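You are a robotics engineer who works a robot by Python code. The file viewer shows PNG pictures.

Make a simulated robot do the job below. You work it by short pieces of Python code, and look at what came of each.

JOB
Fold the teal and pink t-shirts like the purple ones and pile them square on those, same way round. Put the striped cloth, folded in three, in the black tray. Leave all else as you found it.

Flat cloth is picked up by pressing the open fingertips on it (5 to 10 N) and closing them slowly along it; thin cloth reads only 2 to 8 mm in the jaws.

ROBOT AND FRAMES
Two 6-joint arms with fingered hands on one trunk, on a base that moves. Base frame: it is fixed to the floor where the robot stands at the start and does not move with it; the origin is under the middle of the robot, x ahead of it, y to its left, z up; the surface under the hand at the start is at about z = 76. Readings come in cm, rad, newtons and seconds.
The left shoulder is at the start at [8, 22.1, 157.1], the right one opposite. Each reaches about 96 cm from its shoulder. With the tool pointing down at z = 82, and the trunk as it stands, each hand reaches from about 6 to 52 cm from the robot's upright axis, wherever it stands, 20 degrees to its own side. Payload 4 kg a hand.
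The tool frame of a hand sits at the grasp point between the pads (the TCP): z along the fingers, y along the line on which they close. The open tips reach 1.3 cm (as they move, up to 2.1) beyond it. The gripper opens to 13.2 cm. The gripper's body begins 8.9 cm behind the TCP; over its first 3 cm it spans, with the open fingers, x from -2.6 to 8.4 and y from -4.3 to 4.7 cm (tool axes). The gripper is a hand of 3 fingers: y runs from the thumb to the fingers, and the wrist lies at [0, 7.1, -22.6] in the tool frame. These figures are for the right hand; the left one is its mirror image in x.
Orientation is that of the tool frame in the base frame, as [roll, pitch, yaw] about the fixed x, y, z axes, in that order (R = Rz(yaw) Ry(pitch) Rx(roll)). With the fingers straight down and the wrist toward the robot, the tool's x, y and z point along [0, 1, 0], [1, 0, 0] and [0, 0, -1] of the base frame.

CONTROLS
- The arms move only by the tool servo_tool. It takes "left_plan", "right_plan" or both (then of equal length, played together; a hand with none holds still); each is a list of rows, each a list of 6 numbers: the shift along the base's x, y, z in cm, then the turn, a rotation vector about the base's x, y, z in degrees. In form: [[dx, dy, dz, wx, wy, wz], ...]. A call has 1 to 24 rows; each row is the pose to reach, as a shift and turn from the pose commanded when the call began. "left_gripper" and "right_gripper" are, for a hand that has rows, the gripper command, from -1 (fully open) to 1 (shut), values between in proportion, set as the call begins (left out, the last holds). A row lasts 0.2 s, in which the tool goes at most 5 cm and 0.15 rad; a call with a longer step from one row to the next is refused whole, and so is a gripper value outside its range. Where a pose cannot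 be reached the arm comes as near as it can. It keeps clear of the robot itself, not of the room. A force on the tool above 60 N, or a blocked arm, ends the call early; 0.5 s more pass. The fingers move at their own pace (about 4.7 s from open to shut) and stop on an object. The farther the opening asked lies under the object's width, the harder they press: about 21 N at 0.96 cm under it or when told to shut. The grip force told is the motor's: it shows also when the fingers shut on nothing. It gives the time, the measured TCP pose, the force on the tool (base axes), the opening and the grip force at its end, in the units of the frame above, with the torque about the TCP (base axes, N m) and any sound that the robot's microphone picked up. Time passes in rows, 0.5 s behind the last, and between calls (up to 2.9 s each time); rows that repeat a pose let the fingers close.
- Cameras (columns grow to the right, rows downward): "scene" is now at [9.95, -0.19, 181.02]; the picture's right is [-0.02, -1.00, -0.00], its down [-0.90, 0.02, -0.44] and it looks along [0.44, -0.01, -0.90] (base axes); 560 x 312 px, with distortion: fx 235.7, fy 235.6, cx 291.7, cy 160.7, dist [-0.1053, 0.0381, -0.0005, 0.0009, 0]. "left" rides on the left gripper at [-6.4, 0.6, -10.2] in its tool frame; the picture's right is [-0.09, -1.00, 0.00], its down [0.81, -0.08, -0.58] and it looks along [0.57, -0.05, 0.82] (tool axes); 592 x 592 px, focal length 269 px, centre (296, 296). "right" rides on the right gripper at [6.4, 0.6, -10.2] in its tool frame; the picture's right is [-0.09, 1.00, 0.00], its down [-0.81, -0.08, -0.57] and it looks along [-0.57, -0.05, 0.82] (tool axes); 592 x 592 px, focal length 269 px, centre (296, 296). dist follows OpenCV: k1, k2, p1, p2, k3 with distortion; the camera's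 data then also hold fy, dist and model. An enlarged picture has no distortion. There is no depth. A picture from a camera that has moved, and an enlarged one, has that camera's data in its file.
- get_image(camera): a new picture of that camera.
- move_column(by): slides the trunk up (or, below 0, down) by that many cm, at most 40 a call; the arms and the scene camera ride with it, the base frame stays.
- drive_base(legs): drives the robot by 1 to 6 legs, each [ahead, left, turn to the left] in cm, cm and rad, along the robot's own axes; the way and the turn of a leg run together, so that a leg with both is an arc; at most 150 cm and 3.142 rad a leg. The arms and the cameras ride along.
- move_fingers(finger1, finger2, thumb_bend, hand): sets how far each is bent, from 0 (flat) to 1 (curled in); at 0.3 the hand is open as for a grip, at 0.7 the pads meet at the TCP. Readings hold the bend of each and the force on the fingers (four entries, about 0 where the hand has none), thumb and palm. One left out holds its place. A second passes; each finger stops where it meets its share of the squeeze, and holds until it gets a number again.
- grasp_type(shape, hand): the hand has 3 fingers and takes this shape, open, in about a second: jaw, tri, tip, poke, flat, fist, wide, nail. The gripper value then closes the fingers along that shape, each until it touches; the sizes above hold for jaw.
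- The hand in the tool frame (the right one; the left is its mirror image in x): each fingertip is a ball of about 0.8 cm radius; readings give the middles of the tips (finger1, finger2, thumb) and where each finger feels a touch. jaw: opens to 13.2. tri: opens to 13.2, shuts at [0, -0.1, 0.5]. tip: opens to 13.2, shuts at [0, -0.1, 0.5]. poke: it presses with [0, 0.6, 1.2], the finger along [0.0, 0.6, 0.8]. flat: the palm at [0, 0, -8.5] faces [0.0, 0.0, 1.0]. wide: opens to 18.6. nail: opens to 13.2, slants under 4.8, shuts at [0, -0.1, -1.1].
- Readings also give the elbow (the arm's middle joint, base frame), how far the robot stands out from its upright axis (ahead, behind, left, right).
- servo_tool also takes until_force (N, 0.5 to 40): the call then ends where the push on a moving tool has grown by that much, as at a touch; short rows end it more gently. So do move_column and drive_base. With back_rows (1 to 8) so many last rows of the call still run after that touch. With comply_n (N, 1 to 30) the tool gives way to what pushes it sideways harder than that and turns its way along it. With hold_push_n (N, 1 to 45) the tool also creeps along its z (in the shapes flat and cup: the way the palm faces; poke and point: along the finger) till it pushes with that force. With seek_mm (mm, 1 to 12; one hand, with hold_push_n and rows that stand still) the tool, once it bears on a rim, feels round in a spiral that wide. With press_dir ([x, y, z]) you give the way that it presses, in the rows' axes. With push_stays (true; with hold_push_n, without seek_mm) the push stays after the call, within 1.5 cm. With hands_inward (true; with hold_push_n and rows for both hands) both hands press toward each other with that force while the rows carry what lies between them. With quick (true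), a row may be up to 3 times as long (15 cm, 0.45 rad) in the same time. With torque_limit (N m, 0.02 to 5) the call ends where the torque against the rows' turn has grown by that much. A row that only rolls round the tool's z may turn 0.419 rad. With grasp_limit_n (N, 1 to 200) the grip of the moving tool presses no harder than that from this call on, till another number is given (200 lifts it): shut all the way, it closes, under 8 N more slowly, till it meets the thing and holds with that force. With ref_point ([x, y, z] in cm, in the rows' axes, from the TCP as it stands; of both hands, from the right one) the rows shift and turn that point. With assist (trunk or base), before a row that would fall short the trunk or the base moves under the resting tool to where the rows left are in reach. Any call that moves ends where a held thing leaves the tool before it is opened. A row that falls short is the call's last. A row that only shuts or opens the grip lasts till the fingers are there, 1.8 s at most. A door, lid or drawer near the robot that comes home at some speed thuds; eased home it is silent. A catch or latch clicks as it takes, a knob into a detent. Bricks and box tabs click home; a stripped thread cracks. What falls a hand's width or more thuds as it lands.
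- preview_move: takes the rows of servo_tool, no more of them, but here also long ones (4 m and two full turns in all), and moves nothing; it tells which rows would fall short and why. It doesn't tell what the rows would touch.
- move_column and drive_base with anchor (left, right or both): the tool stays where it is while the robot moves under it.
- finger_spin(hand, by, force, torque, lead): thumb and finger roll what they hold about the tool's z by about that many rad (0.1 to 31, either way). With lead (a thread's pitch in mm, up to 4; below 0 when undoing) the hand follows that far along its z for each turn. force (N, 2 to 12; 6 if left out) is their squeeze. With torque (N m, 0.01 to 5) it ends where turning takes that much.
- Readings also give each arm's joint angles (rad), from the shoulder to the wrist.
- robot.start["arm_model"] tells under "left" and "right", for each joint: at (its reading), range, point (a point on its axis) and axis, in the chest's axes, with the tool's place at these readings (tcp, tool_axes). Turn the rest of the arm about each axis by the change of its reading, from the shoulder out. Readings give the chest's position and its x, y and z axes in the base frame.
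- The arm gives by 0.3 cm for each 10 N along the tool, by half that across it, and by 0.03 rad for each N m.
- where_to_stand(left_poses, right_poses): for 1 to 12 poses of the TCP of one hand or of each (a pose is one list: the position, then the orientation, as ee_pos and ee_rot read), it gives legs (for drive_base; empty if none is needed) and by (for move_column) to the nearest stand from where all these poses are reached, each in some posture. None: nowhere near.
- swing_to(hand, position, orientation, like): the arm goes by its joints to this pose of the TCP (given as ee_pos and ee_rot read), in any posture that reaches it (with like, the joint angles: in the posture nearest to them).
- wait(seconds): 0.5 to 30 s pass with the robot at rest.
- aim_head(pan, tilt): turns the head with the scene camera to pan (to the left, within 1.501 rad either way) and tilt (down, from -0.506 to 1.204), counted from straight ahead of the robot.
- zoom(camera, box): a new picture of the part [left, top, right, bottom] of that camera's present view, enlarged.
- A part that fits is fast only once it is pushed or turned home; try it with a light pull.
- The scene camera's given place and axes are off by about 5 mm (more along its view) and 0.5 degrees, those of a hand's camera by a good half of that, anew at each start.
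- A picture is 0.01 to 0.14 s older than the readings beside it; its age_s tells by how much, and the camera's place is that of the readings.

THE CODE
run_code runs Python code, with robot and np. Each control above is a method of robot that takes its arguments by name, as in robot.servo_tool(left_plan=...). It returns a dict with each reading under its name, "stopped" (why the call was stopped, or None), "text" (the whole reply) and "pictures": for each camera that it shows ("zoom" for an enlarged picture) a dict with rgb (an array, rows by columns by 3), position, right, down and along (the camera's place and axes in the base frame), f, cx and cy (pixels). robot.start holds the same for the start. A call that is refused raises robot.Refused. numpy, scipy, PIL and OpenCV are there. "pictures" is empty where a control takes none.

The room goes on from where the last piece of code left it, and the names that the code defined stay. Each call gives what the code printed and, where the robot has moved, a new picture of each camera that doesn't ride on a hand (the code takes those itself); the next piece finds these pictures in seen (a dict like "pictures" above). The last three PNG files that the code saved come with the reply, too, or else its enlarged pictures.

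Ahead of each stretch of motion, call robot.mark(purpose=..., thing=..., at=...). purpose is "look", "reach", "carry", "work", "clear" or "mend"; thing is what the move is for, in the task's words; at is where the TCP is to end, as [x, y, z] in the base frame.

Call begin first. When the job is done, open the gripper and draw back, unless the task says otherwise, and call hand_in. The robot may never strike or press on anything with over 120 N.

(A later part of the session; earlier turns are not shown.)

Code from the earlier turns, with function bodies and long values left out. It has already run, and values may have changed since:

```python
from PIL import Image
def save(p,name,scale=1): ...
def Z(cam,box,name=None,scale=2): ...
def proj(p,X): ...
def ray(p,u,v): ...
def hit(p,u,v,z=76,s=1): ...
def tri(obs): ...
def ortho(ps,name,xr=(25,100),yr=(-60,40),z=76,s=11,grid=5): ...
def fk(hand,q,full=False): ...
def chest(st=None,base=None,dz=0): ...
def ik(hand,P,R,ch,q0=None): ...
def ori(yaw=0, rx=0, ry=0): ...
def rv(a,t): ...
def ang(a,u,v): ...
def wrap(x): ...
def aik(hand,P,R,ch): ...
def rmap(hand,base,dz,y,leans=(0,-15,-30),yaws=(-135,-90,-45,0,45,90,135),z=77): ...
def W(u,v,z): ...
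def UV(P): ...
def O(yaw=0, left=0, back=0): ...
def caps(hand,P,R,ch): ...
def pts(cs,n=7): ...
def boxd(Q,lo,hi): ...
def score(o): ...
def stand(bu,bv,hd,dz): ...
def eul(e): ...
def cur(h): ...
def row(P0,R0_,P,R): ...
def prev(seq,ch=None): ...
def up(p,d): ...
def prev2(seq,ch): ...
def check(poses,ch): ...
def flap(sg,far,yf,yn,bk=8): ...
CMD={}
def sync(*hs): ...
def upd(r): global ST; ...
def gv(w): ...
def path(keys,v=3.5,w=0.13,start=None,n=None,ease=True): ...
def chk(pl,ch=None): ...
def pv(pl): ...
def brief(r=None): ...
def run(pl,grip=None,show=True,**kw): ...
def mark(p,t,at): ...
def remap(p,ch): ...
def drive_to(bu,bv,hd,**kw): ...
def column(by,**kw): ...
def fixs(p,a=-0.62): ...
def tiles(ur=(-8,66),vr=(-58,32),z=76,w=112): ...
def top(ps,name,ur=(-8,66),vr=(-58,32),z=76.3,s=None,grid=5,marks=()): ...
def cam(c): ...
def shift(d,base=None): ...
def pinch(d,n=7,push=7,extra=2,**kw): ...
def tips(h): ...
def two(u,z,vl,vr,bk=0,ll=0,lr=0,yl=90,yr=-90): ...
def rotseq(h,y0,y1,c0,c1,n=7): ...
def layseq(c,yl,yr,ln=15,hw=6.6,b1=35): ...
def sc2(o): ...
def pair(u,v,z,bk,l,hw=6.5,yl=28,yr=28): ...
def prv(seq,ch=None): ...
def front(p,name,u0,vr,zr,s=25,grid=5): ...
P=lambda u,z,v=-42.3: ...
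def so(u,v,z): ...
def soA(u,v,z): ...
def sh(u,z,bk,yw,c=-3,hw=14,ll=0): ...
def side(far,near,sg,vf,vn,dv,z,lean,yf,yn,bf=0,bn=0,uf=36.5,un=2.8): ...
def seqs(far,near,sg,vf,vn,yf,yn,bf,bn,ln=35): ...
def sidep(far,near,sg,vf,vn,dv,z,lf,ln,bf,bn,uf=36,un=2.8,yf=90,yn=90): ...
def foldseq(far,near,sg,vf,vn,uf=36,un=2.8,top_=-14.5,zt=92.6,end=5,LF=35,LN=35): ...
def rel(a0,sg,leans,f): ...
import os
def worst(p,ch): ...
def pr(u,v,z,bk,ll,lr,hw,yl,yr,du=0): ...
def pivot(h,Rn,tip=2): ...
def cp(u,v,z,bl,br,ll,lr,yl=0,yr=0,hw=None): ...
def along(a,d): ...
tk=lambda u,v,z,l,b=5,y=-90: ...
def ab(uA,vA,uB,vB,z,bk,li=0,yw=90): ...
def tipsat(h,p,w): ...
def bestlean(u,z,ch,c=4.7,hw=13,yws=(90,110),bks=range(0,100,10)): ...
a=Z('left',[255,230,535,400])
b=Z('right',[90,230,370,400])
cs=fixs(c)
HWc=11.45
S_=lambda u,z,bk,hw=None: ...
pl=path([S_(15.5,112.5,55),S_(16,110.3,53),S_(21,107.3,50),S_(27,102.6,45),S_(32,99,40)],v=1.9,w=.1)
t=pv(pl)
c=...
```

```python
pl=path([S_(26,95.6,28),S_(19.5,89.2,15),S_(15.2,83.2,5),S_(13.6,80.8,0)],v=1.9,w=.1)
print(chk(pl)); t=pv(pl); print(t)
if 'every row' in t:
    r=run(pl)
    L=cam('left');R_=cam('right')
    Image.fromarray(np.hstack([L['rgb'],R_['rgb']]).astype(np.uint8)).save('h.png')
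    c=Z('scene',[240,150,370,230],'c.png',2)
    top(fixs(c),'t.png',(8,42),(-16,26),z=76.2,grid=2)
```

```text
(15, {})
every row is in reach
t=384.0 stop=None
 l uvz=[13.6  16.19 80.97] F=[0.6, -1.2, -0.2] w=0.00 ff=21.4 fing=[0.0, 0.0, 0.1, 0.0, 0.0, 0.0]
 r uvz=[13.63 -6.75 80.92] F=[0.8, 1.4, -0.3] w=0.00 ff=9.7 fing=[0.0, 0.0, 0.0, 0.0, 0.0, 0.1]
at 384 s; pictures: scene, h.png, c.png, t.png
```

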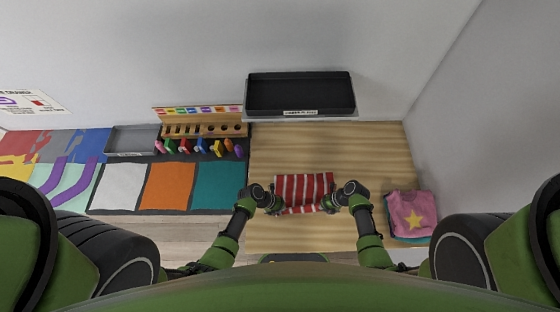

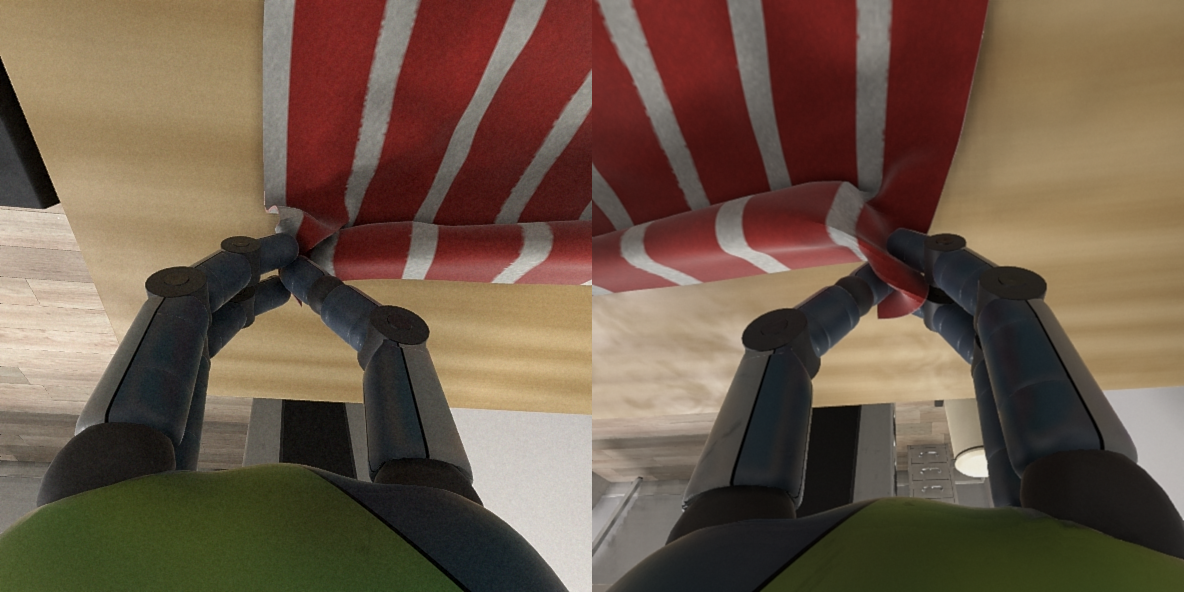

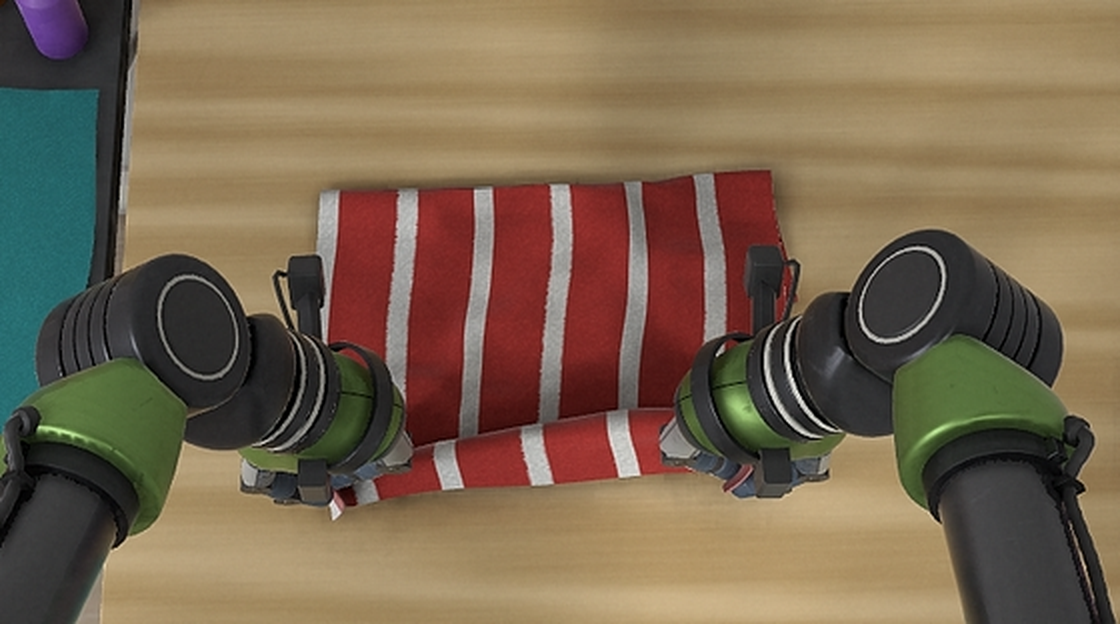

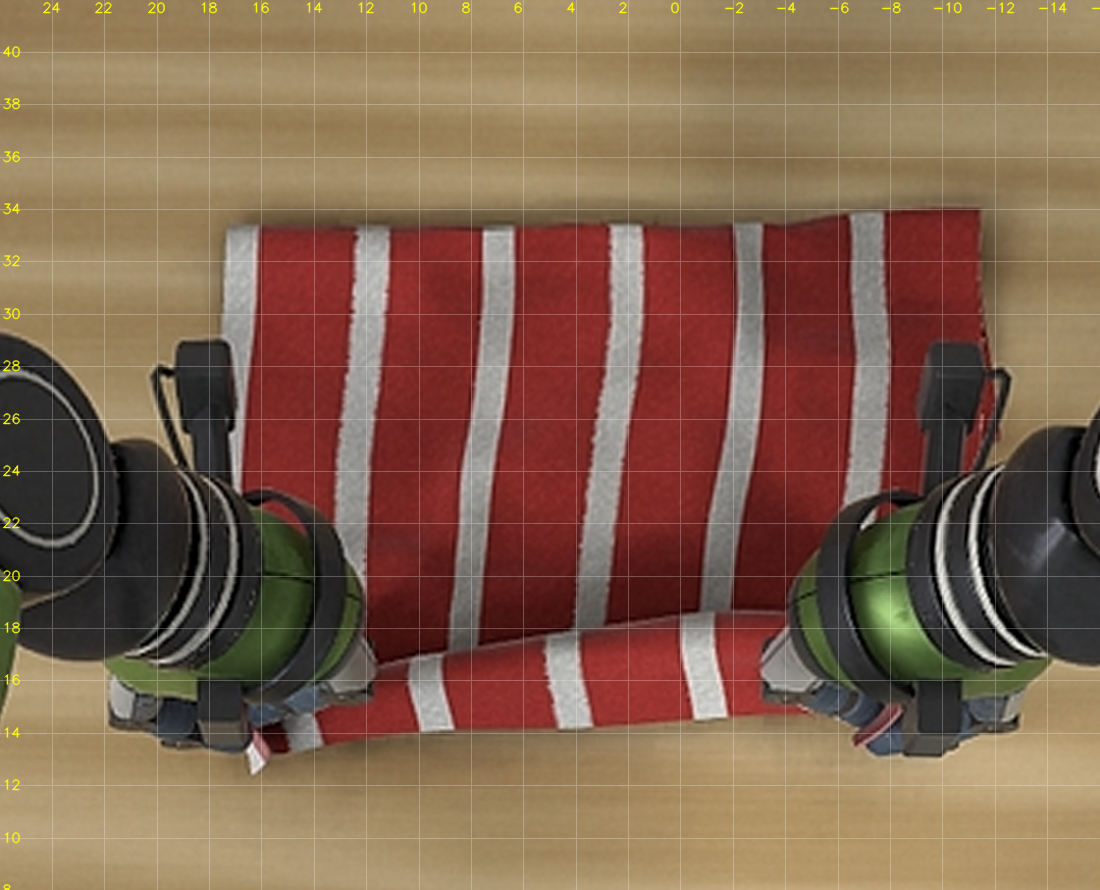

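```python
def S2(u,z,bk,c,du=0,dz=0,hw=11.42): return {'left':(W(u,c+hw,z),O(90,0,bk)),'right':(W(u+du,c-hw,z+dz),O(-90,0,bk))}
pl1=path([S2(20,88.5,12,4.5,.3,-.3),S2(27.5,94.8,28,4.1,.3,-1),S2(34,97.3,40,3.6,0,-1.5)],v=2.2,w=.11)
print(chk(pl1)); t=pv(pl1); print(t)
if 'every row' in t:
    mark('mend','striped cloth',W(13.5,3.1,79))
    r=run(pl1)
    c=Z('scene',[240,130,370,210],'c.png',2)
    top(fixs(c),'t.png',(12,44),(-16,26),z=76.1,grid=2)
    L=cam('left');R_=cam('right')
    Image.fromarray(np.hstack([L['rgb'],R_['rgb']]).astype(np.uint8)).save('h.png')
```

```text
(14, {})
every row is in reach
t=387.3 stop=None
 l uvz=[34.02 15.02 97.43] F=[0.1, -1.9, 0.0] w=0.00 ff=20.4 fing=[0.0, 0.0, 0.1, 0.0, 0.0, 0.1]
 r uvz=[34.05 -7.85 95.85] F=[-0.7, 1.9, -2.3] w=0.00 ff=9.8 fing=[0.1, 0.0, 0.1, 0.0, 0.0, 0.0]
at 388 s; pictures: scene, c.png, t.png, h.png
```

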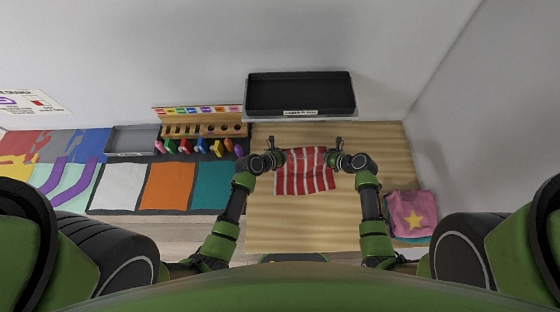

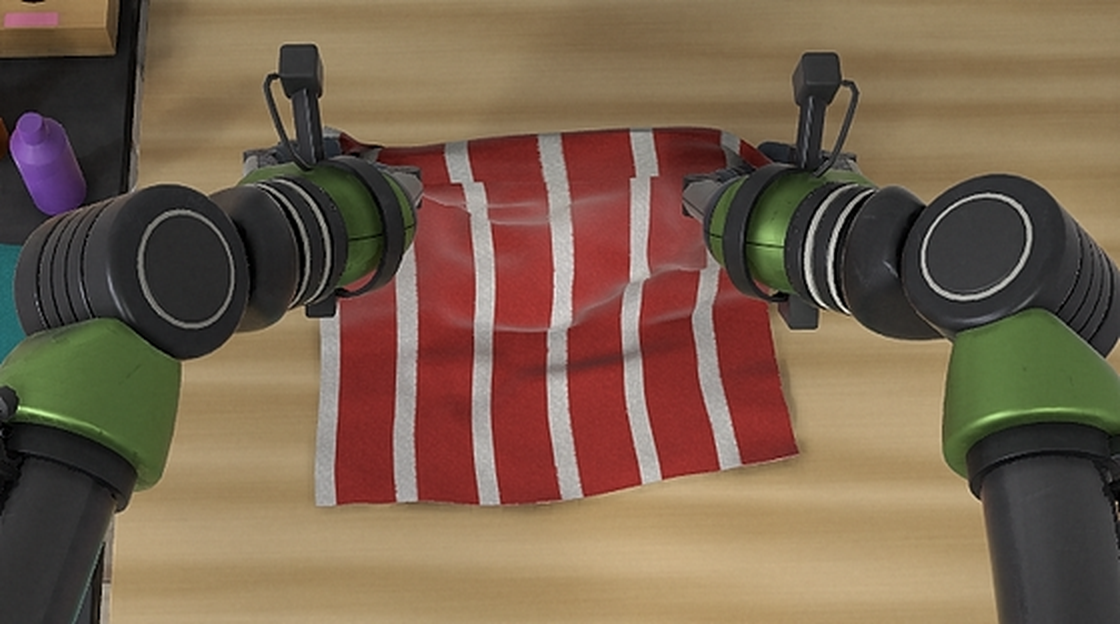

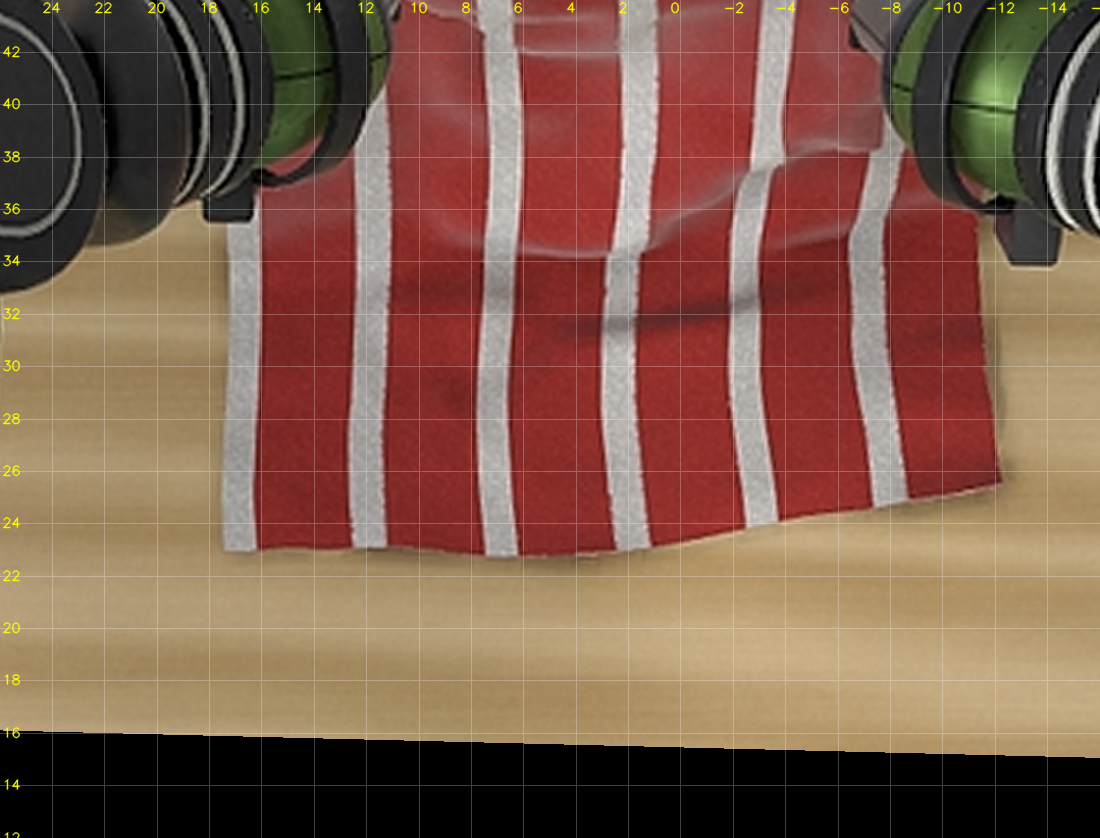

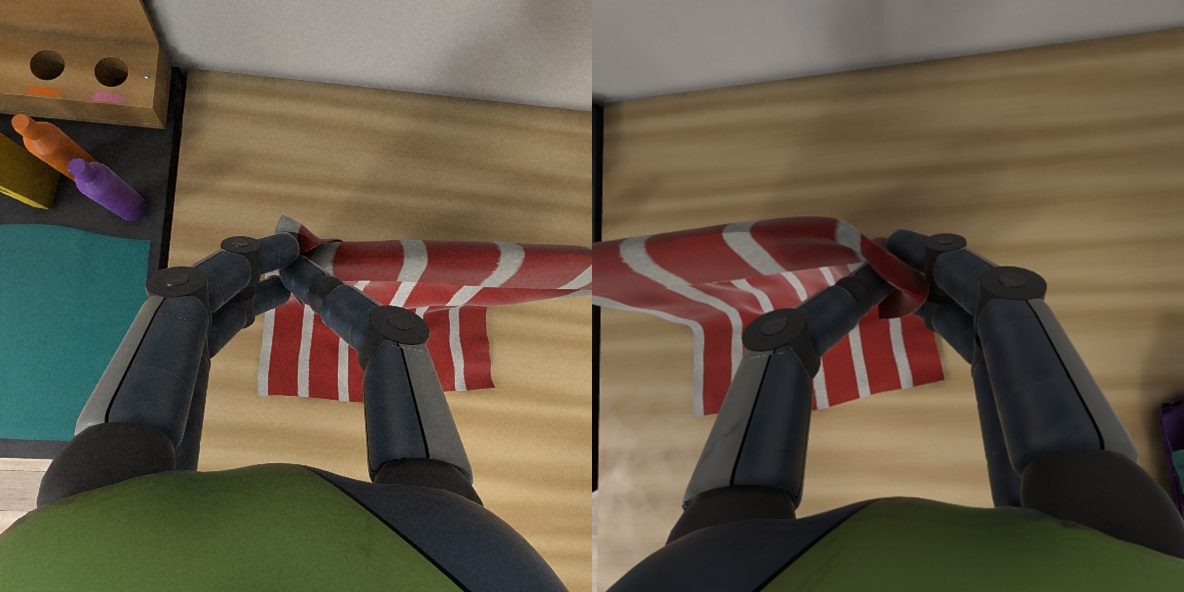

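```python
mark('work','striped cloth',W(14.5,3.1,79))
pl=path([S2(28.5,93.2,28,3.4,.4,-1.2),S2(22,87,15,3.2,1,-.7),S2(17,81.8,4,3.1,1.4,-.2),S2(14.6,79.6,0,3.1,1.5,0)],v=1.9,w=.1)
print(chk(pl)); t=pv(pl); print(t)
if 'every row' in t:
    r=run(pl)
    L=cam('left');R_=cam('right')
    Image.fromarray(np.hstack([L['rgb'],R_['rgb']]).astype(np.uint8)).save('h.png')
    c=Z('scene',[240,150,370,230],'c.png',2)
    top(fixs(c),'t.png',(8,42),(-16,26),z=76.5,grid=2)
```

```text
(15, {})
every row is in reach
t=391.8 stop=None
 l uvz=[14.56 14.56 79.71] F=[-0.4, -1.3, 0.4] w=0.00 ff=21.0 fing=[0.0, 0.0, 0.1, 0.1, 0.0, 0.1]
 r uvz=[16.12 -8.3  79.71] F=[1.2, 1.0, -0.2] w=0.00 ff=9.8 fing=[0.0, 0.0, 0.0, 0.1, 0.1, 0.0]
at 392 s; pictures: scene, h.png, c.png, t.png
```

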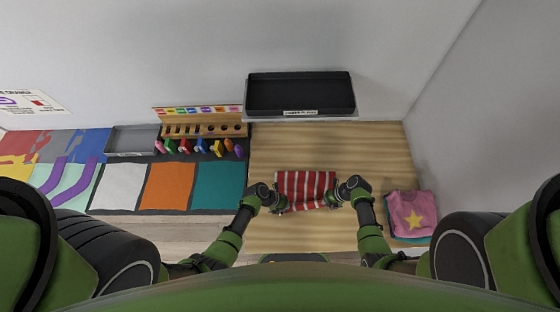

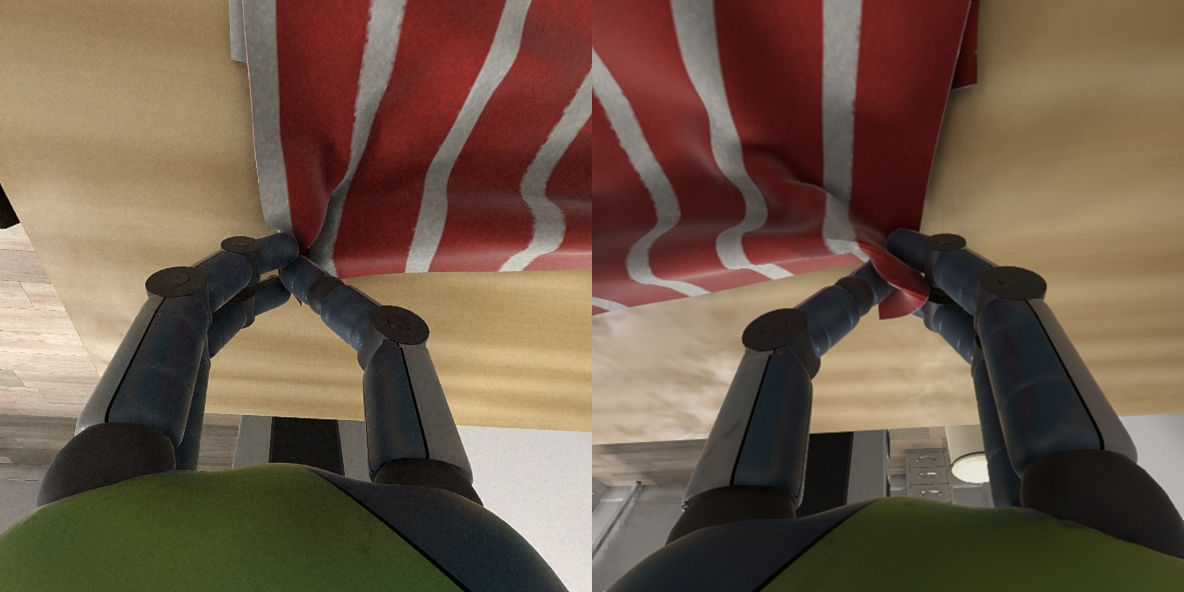

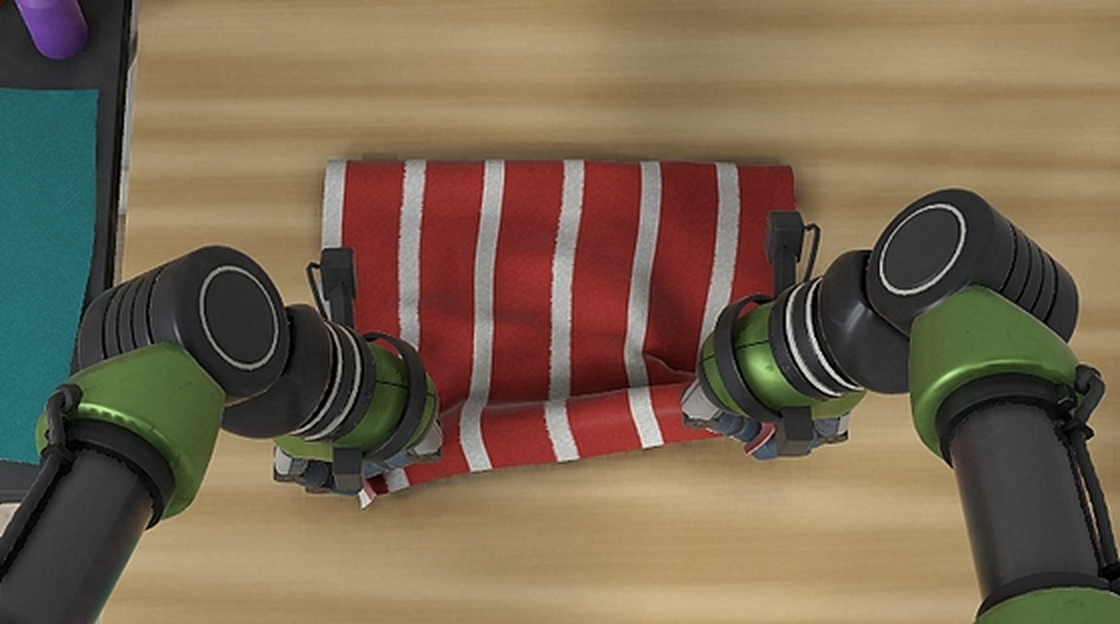

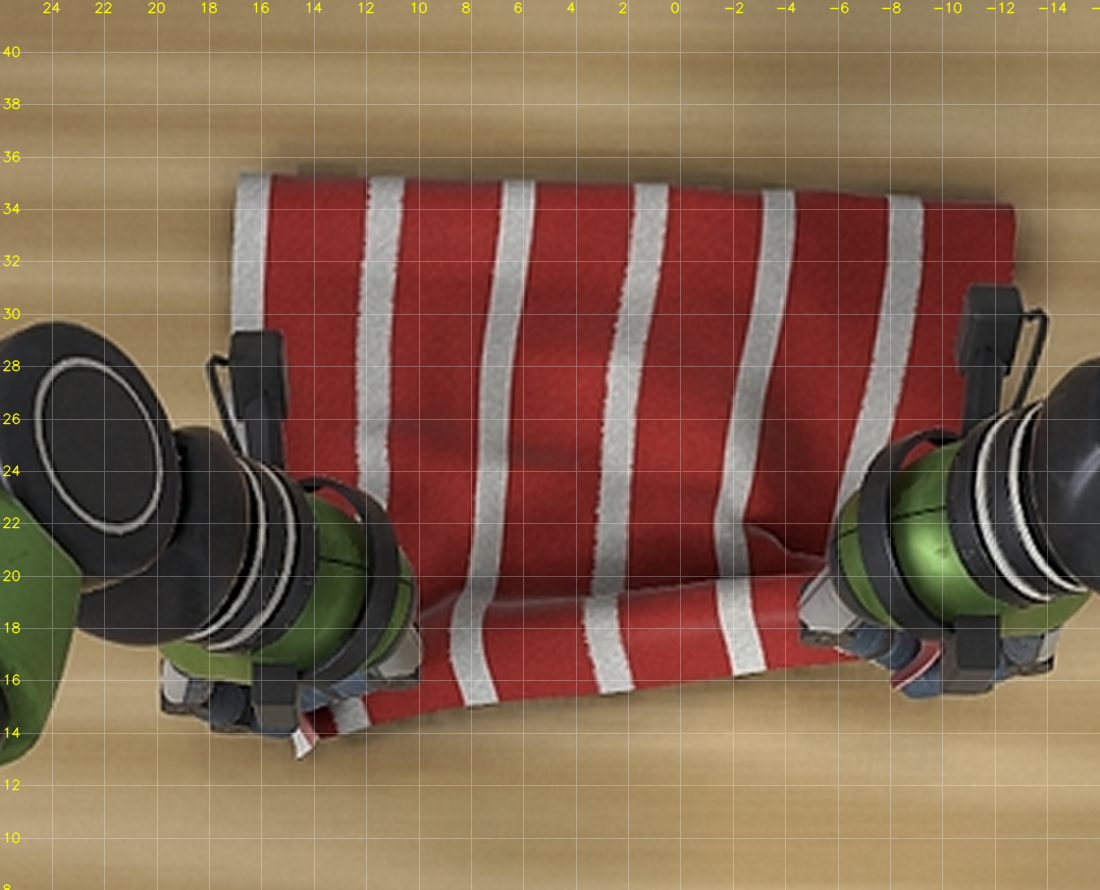

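```python
print('D',UV(hit(L,232,60,76.1)),'C',UV(hit(R_,385,84,76.1)),UV(hit(R_,385,84,76.6)))
a=Z('left',[180,0,480,300]);b=Z('right',[130,0,430,330])
Image.fromarray(np.hstack([a['rgb'],b['rgb']]).astype(np.uint8)).save('h.png')
c=Z('scene',[270,160,345,205],'c.png',2)
```

```text
D [22.2  17.72 76.1 ] C [ 22.95 -12.54  76.1 ] [ 22.94 -12.42  76.6 ]
at 392 s; pictures: h.png, c.png
```

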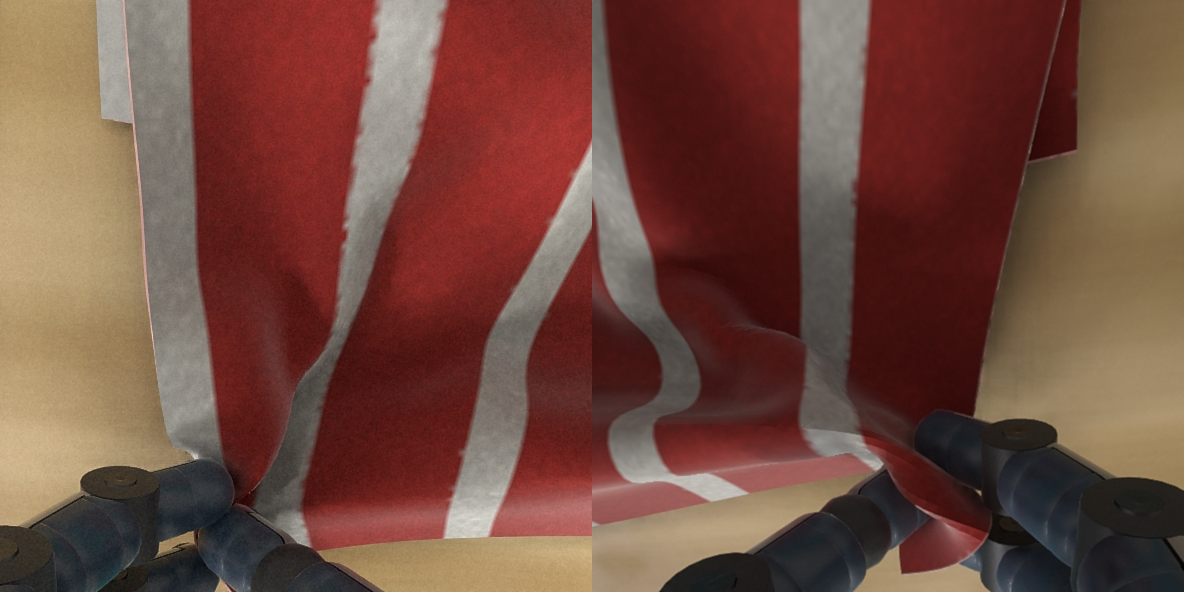

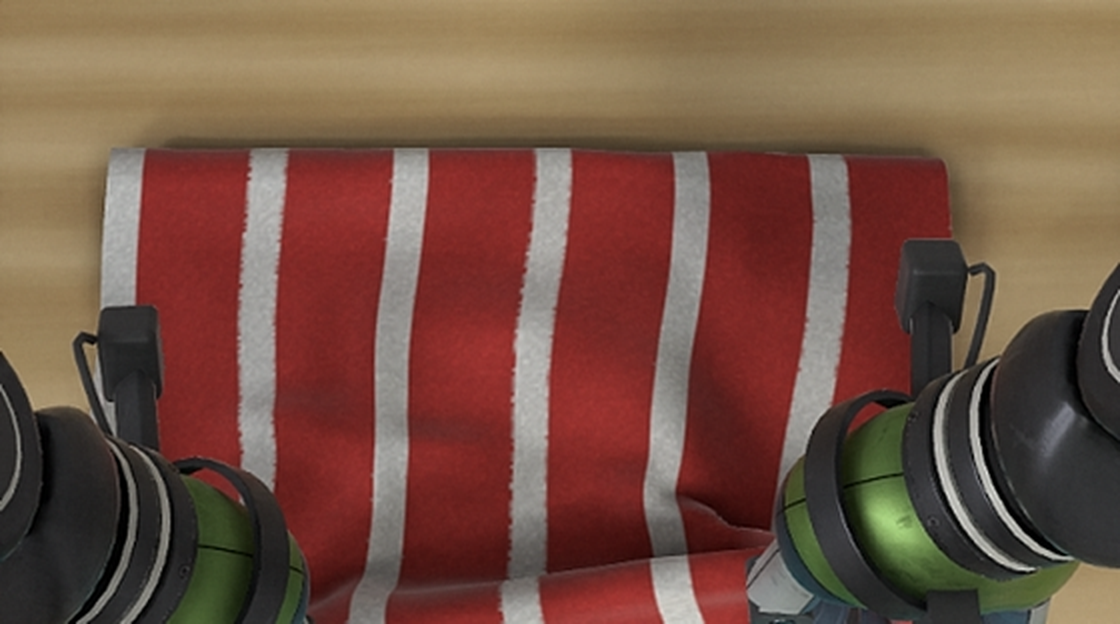

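```python
r=run(path([S2(13.6,78.1,0,3.1,0.9,0.1)],v=1.0),show=False)
a0=dict(CMD)
mark('clear','striped cloth',W(14,3,83))
rows=[shift({'left':(0,1.6*f,0),'right':(0,-1.6*f,0.1*f)},a0) for f in (.12,.3,.5,.7,.88,1)]
r=run(rows,grip={'left':3.2,'right':3.2},show=False)
hov={'left':(W(21,15.2,84),O(15,0,8)),'right':(W(21,-9.8,84),O(-15,0,8))}
pl=path([{'left':(W(13.3,16.8,81.5),O(88,0,2)),'right':(W(14.2,-10.6,81.5),O(-88,0,2))},{'left':(W(16,16.5,84.5),O(55,0,6)),'right':(W(16.5,-10.6,84.5),O(-55,0,6))},hov],v=2.6,w=.14)
print(chk(pl)); t=pv(pl); print(t)
if 'every row' in t:
    mark('reach','striped cloth',W(23.2,15,77.6))
    r=run(pl)
    ps=tiles((6,42),(-18,24))
    top(ps,'t.png',(6,42),(-18,24),z=76.3,grid=2)
    L=cam('left');R_=cam('right')
    Image.fromarray(np.hstack([L['rgb'],R_['rgb']]).astype(np.uint8)).save('h.png')
```

```text
(12, {'rj': (0.2, 10, 5)})
every row is in reach
t=398.0 stop=None
 l uvz=[20.98 15.23 84.14] F=[0.1, -0.9, 0.1] w=3.13 ff=0.1 fing=[0.0, 0.0, 0.0, 0.0, 0.2, 0.0]
 r uvz=[21.05 -9.82 84.07] F=[0.4, 0.5, -0.5] w=3.36 ff=0.0 fing=[0.0, 0.0, 0.0, 0.0, 0.0, 0.0]
at 398 s; pictures: scene, t.png, h.png
```

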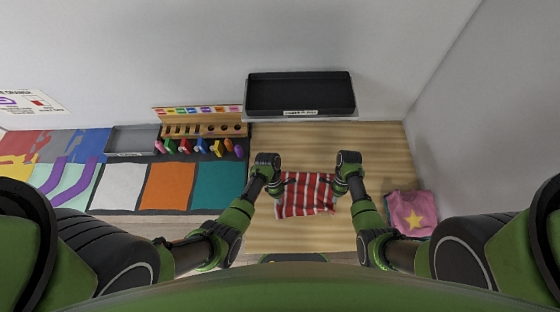

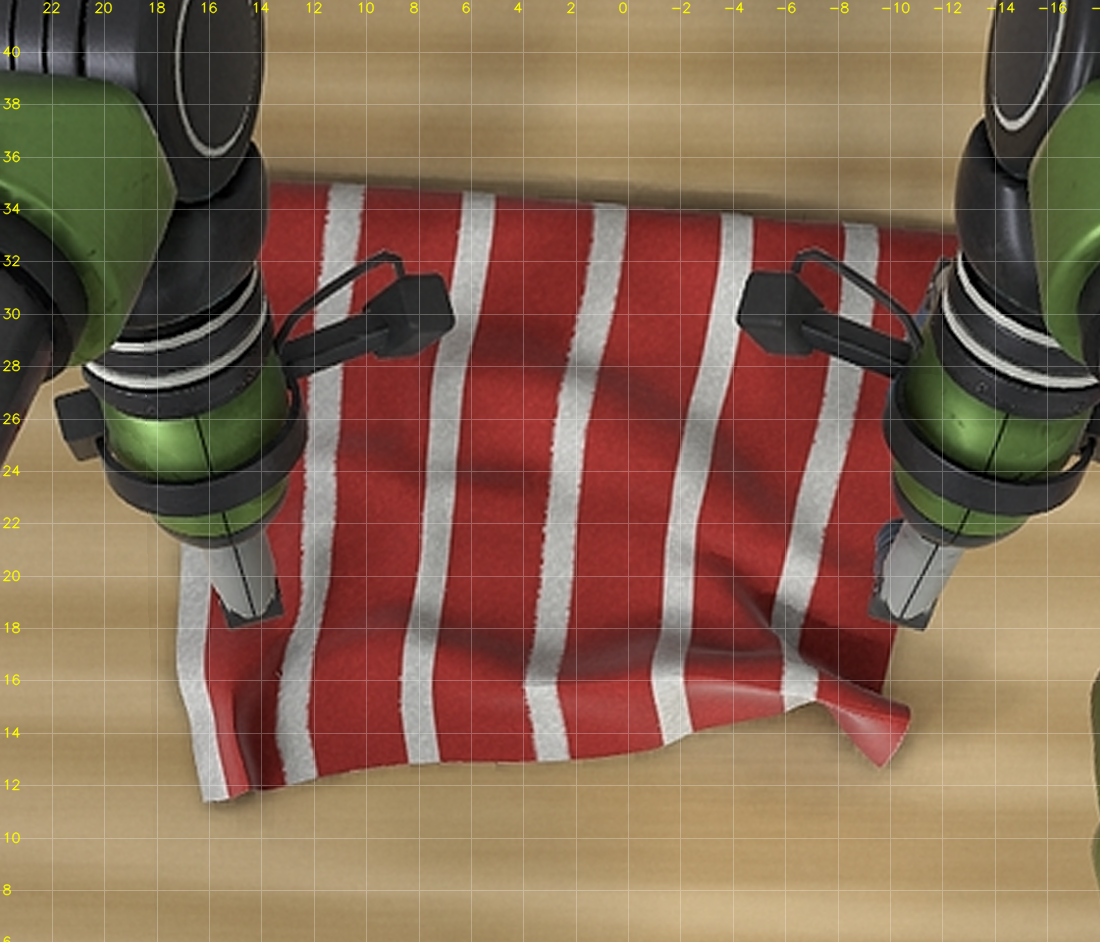

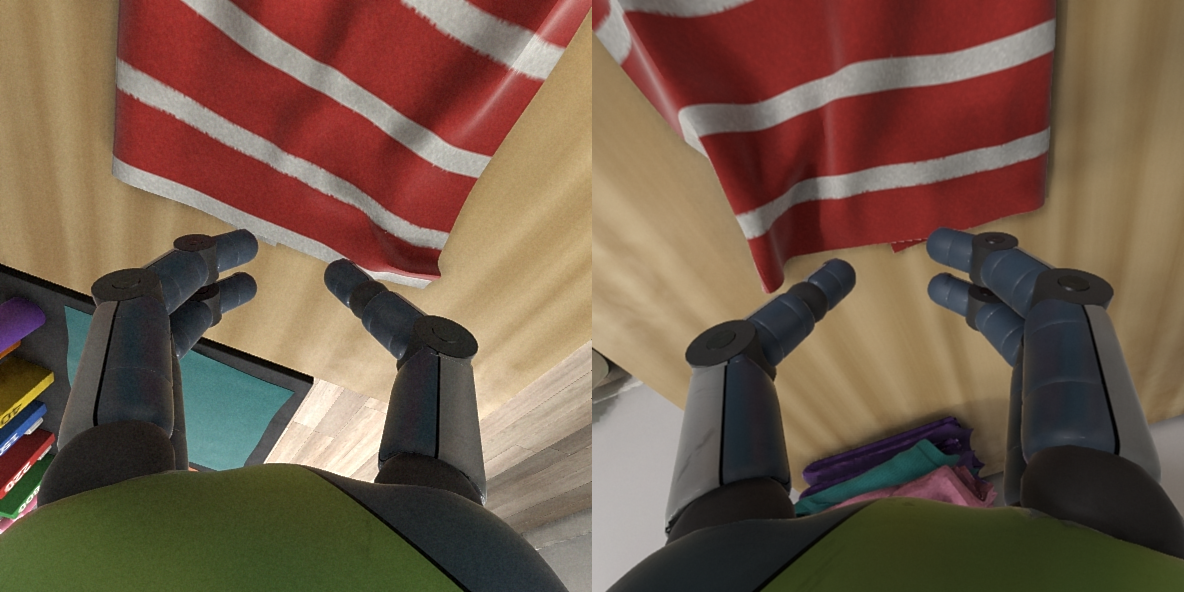

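```python
top(L,'a.png',(8,38),(6,22),z=76.3,s=30,grid=2)
top(R_,'b.png',(8,38),(-16,0),z=76.3,s=30,grid=2)
Image.fromarray(np.hstack([np.asarray(Image.open('a.png')),np.asarray(Image.open('b.png'))])).save('h.png')
b=Z('right',[100,100,470,330],'b.png',1.5)
os.remove('a.png')
```

```text
at 398 s; pictures: h.png, b.png
```

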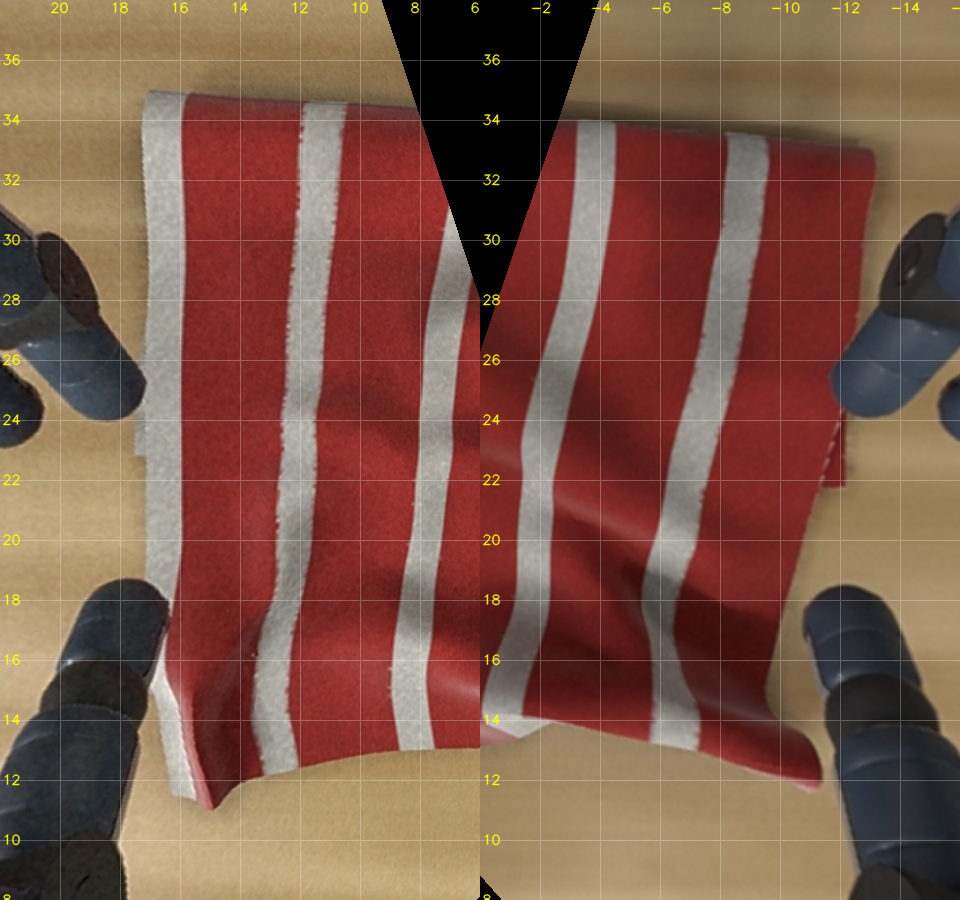

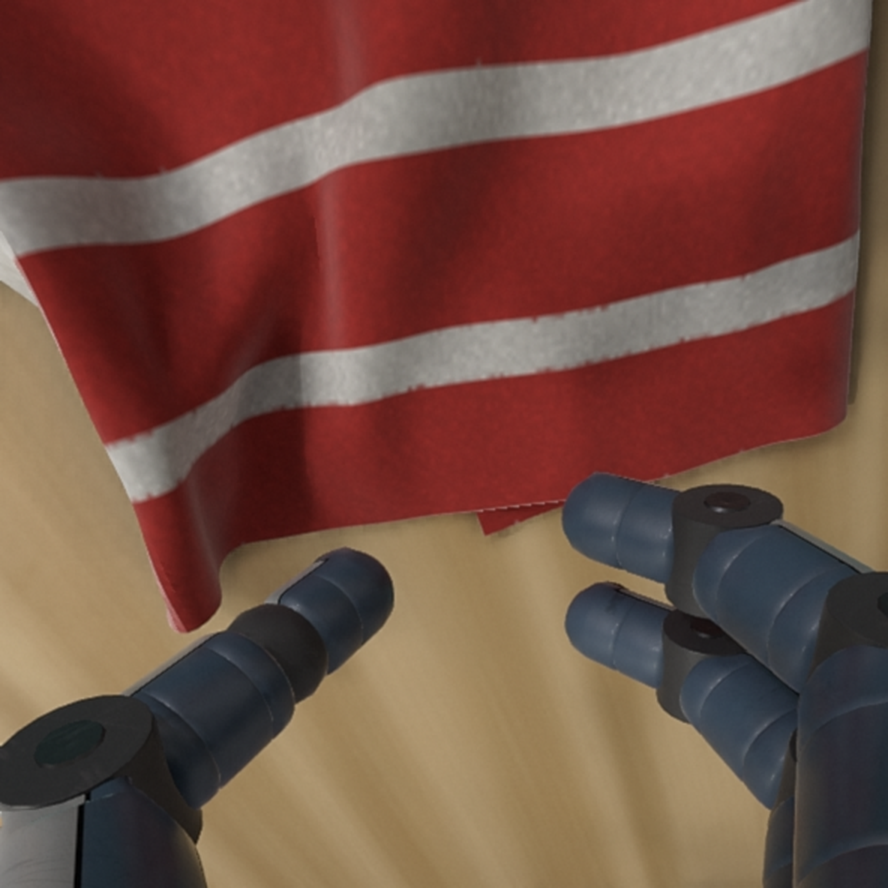

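```python
g={'left':(W(23.5,14.7,78.3),O(-1,0,0)),'right':(W(22.1,-9.0,78.3),O(-11,0,0))}
pl=path([{'left':(W(23,14.8,81),O(3,0,2)),'right':(W(21.8,-9.1,81),O(-12,0,2))},g],v=1.6,w=.1)
print(chk(pl)); t=pv(pl); print(t)
if 'every row' in t:
    r=run(pl,grip={'left':4.3,'right':4.3},show=False)
    r=run([dict(CMD)]*5,hold_push_n=6)
    print(tips('left'),tips('right'))
    a0_=Z('left',[150,120,450,420]);b0_=Z('right',[142,120,442,420])
    r=pinch({'left':(0,0,0),'right':(0,0,0)},n=8,push=7,extra=3)
    a=Z('left',[150,120,450,420]);b=Z('right',[142,120,442,420])
    Image.fromarray(np.vstack([np.hstack([a0_['rgb'],b0_['rgb']]),np.hstack([a['rgb'],b['rgb']])]).astype(np.uint8)).save('h.png')
    c=Z('scene',[255,160,355,225],'c.png',2)
```

```text
(6, {'lj': (-0.19, 5, 3), 'rj': (0.21, 0, 5)})
left hand would fall short: row 5, 6 (row 5: the arm is stretched; short by 1.0 cm and 0.035 rad; the last pose is in reach with the trunk moved by -10.0 cm; with assist the robot looks for a place from which the rows are in reach)
at 398 s; pictures: scene
```

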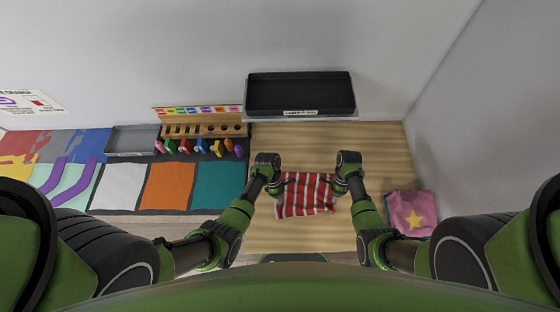

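```python
print(check(g,chest(dz=-3)),prv([g,up(g,-.8)],chest(dz=-3)))
if 'every row' in prv([g,up(g,-.8)],chest(dz=-3)):
    r=column(-3)
    pl=path([{'left':(W(23,14.8,80.3),O(2,0,2)),'right':(W(21.8,-9.1,80.3),O(-12,0,2))},g],v=1.4,w=.1)
    r=run(pl,grip={'left':4.3,'right':4.3},show=False)
    r=run([dict(CMD)]*5,hold_push_n=6)
    print(tips('left'),tips('right'))
    a0_=Z('left',[150,120,450,420]);b0_=Z('right',[142,120,442,420])
    r=pinch({'left':(0,0,0),'right':(0,0,0)},n=8,push=7,extra=3)
    a=Z('left',[150,120,450,420]);b=Z('right',[142,120,442,420])
    Image.fromarray(np.vstack([np.hstack([a0_['rgb'],b0_['rgb']]),np.hstack([a['rgb'],b['rgb']])]).astype(np.uint8)).save('h.png')
    c=Z('scene',[255,160,355,225],'c.png',2)
```

```text
{'lj': 0.38, 'li': 3, 'lwall': 28.1, 'lshelf': 7.8, 'ltab': 9.0, 'lbody': 16.5, 'rj': 0.24, 'ri': 5, 'rwall': 29.7, 'rshelf': 9.2, 'rtab': 9.0, 'rbody': 17.1, 'arms': 6.7} every row is in reach
chest [17.83, 15.11, 155.0] None
resync left 0.74
resync right 0.73
t=403.1 stop=None
 l uvz=[23.72 14.74 77.59] F=[-0.3, 0.0, 5.6] w=4.20 ff=0.1 fing=[0.0, 0.0, 0.0, 0.0, 0.0, 0.1]
 r uvz=[22.19 -9.06 77.58] F=[1.1, 0.8, 4.0] w=4.30 ff=0.0 fing=[0.0, 0.1, 0.1, 0.1, 0.0, 0.1]
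[array([26.52, 13.49, 77.06]), array([26.66, 15.88, 77.12]), array([20.72, 14.76, 77.19])] [array([25.27, -8.5 , 77.09]), array([ 24.76, -10.78,  77.03]), array([19.23, -8.45, 77.24])]
resync left 0.04
resync right 0.06
t=405.7 stop=None
 l uvz=[23.72 14.74 77.63] F=[0.2, -1.5, 8.2] w=0.00 ff=21.1 fing=[0.0, 0.1, 0.0, 0.0, 0.0, 0.1]
 r uvz=[22.2  -9.07 77.52] F=[1.8, 1.2, 5.3] w=0.13 ff=21.2 fing=[0.1, 0.1, 0.0, 0.1, 0.1, 0.0]
at 406 s; pictures: scene, h.png, c.png
```

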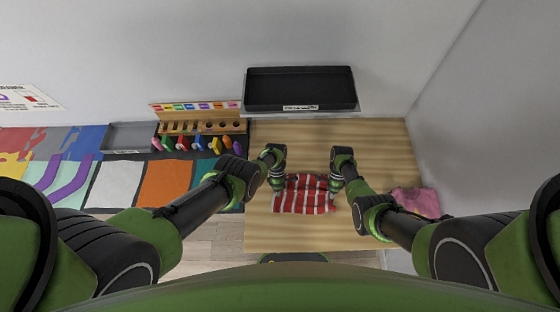

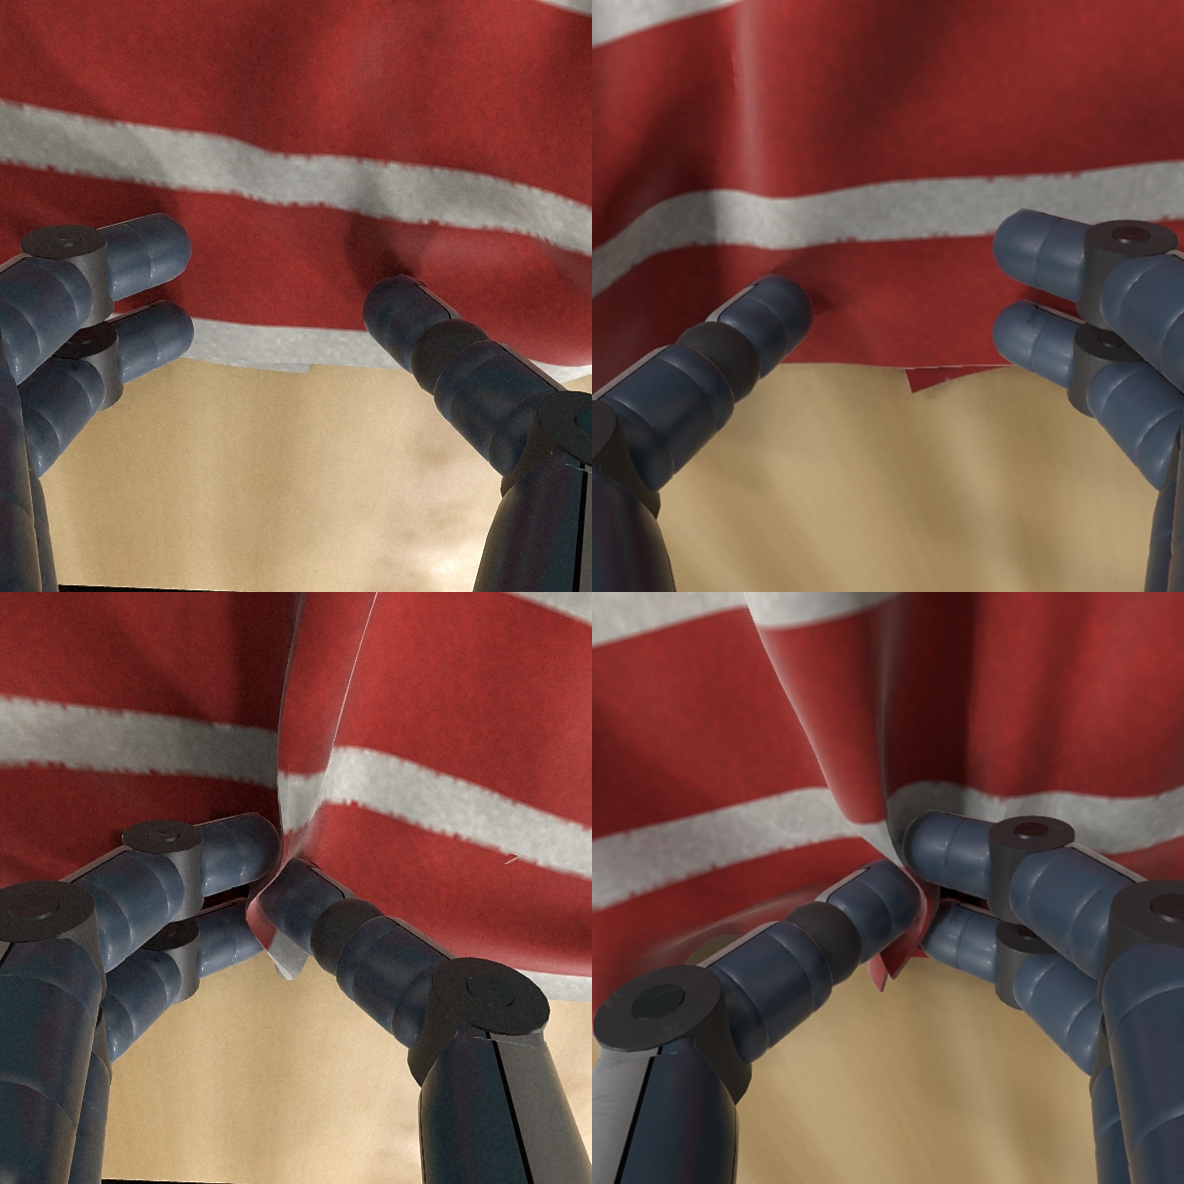

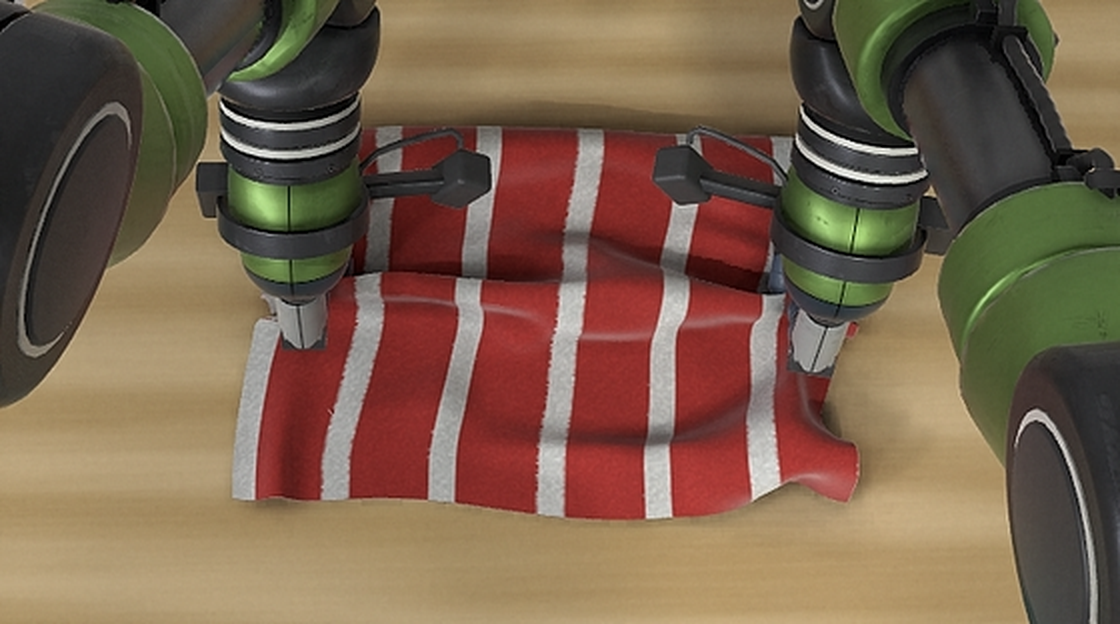

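```python
L=cam('left'); Pc,Rc=cur('left')
def toolpt(px,py,xt):
    o=Rc.T@(L['position']-Pc); d=Rc.T@ray(L,px,py); t=(xt-o[0])/d[0]; return np.round(o+t*d,2)
save(L,'h.png',1.5)
for nm,px,py,xt in(('joint',400,325,-1.0),('joint outer',430,330,-1.0),('prox outer',470,475,-1.0),('dist back',345,280,-0.3),('tipback',305,257,-0.2)): print(nm,toolpt(px,py,xt))
def tp(u,z,bk,c=4.7,yl=0,yr=0,hw=11.9): return {'left':(W(u,c+hw,z),O(yl,0,bk)),'right':(W(u,c-hw,z),O(yr,0,bk))}
for bu,bv in((-21.8,9),(-19,5)):
    ch=stand(bu,bv,0,1.3)
    for u,z in((30,110),(36,125),(45,126),(58,125),(60,120),(56,117),(51.5,114),(47,118)):
        ok=[bk for bk in range(20,95,5) if min(check(tp(u,z,bk),ch)[k] for k in('lj','rj'))>.1]
        print(bu,u,z,(min(ok),max(ok)) if ok else None)
```

```text
joint [-1.   -3.33 -3.64]
joint outer [-1.   -4.27 -3.79]
prox outer [-1.   -3.3  -7.96]
dist back [-0.3  -2.23  0.08]
tipback [-0.2  -0.5   2.23]
-21.8 30 110 (45, 90)
-21.8 36 125 (65, 90)
-21.8 45 126 (65, 90)
-21.8 58 125 (50, 90)
-21.8 60 120 (35, 90)
-21.8 56 117 (40, 90)
-21.8 51.5 114 (40, 90)
-21.8 47 118 (50, 90)
-19 30 110 (45, 90)
-19 36 125 (65, 90)
-19 45 126 (65, 90)
-19 58 125 (55, 90)
-19 60 120 (40, 90)
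-19 56 117 (45, 90)
-19 51.5 114 (45, 90)
-19 47 118 (55, 90)
at 406 s; pictures: h.png
```

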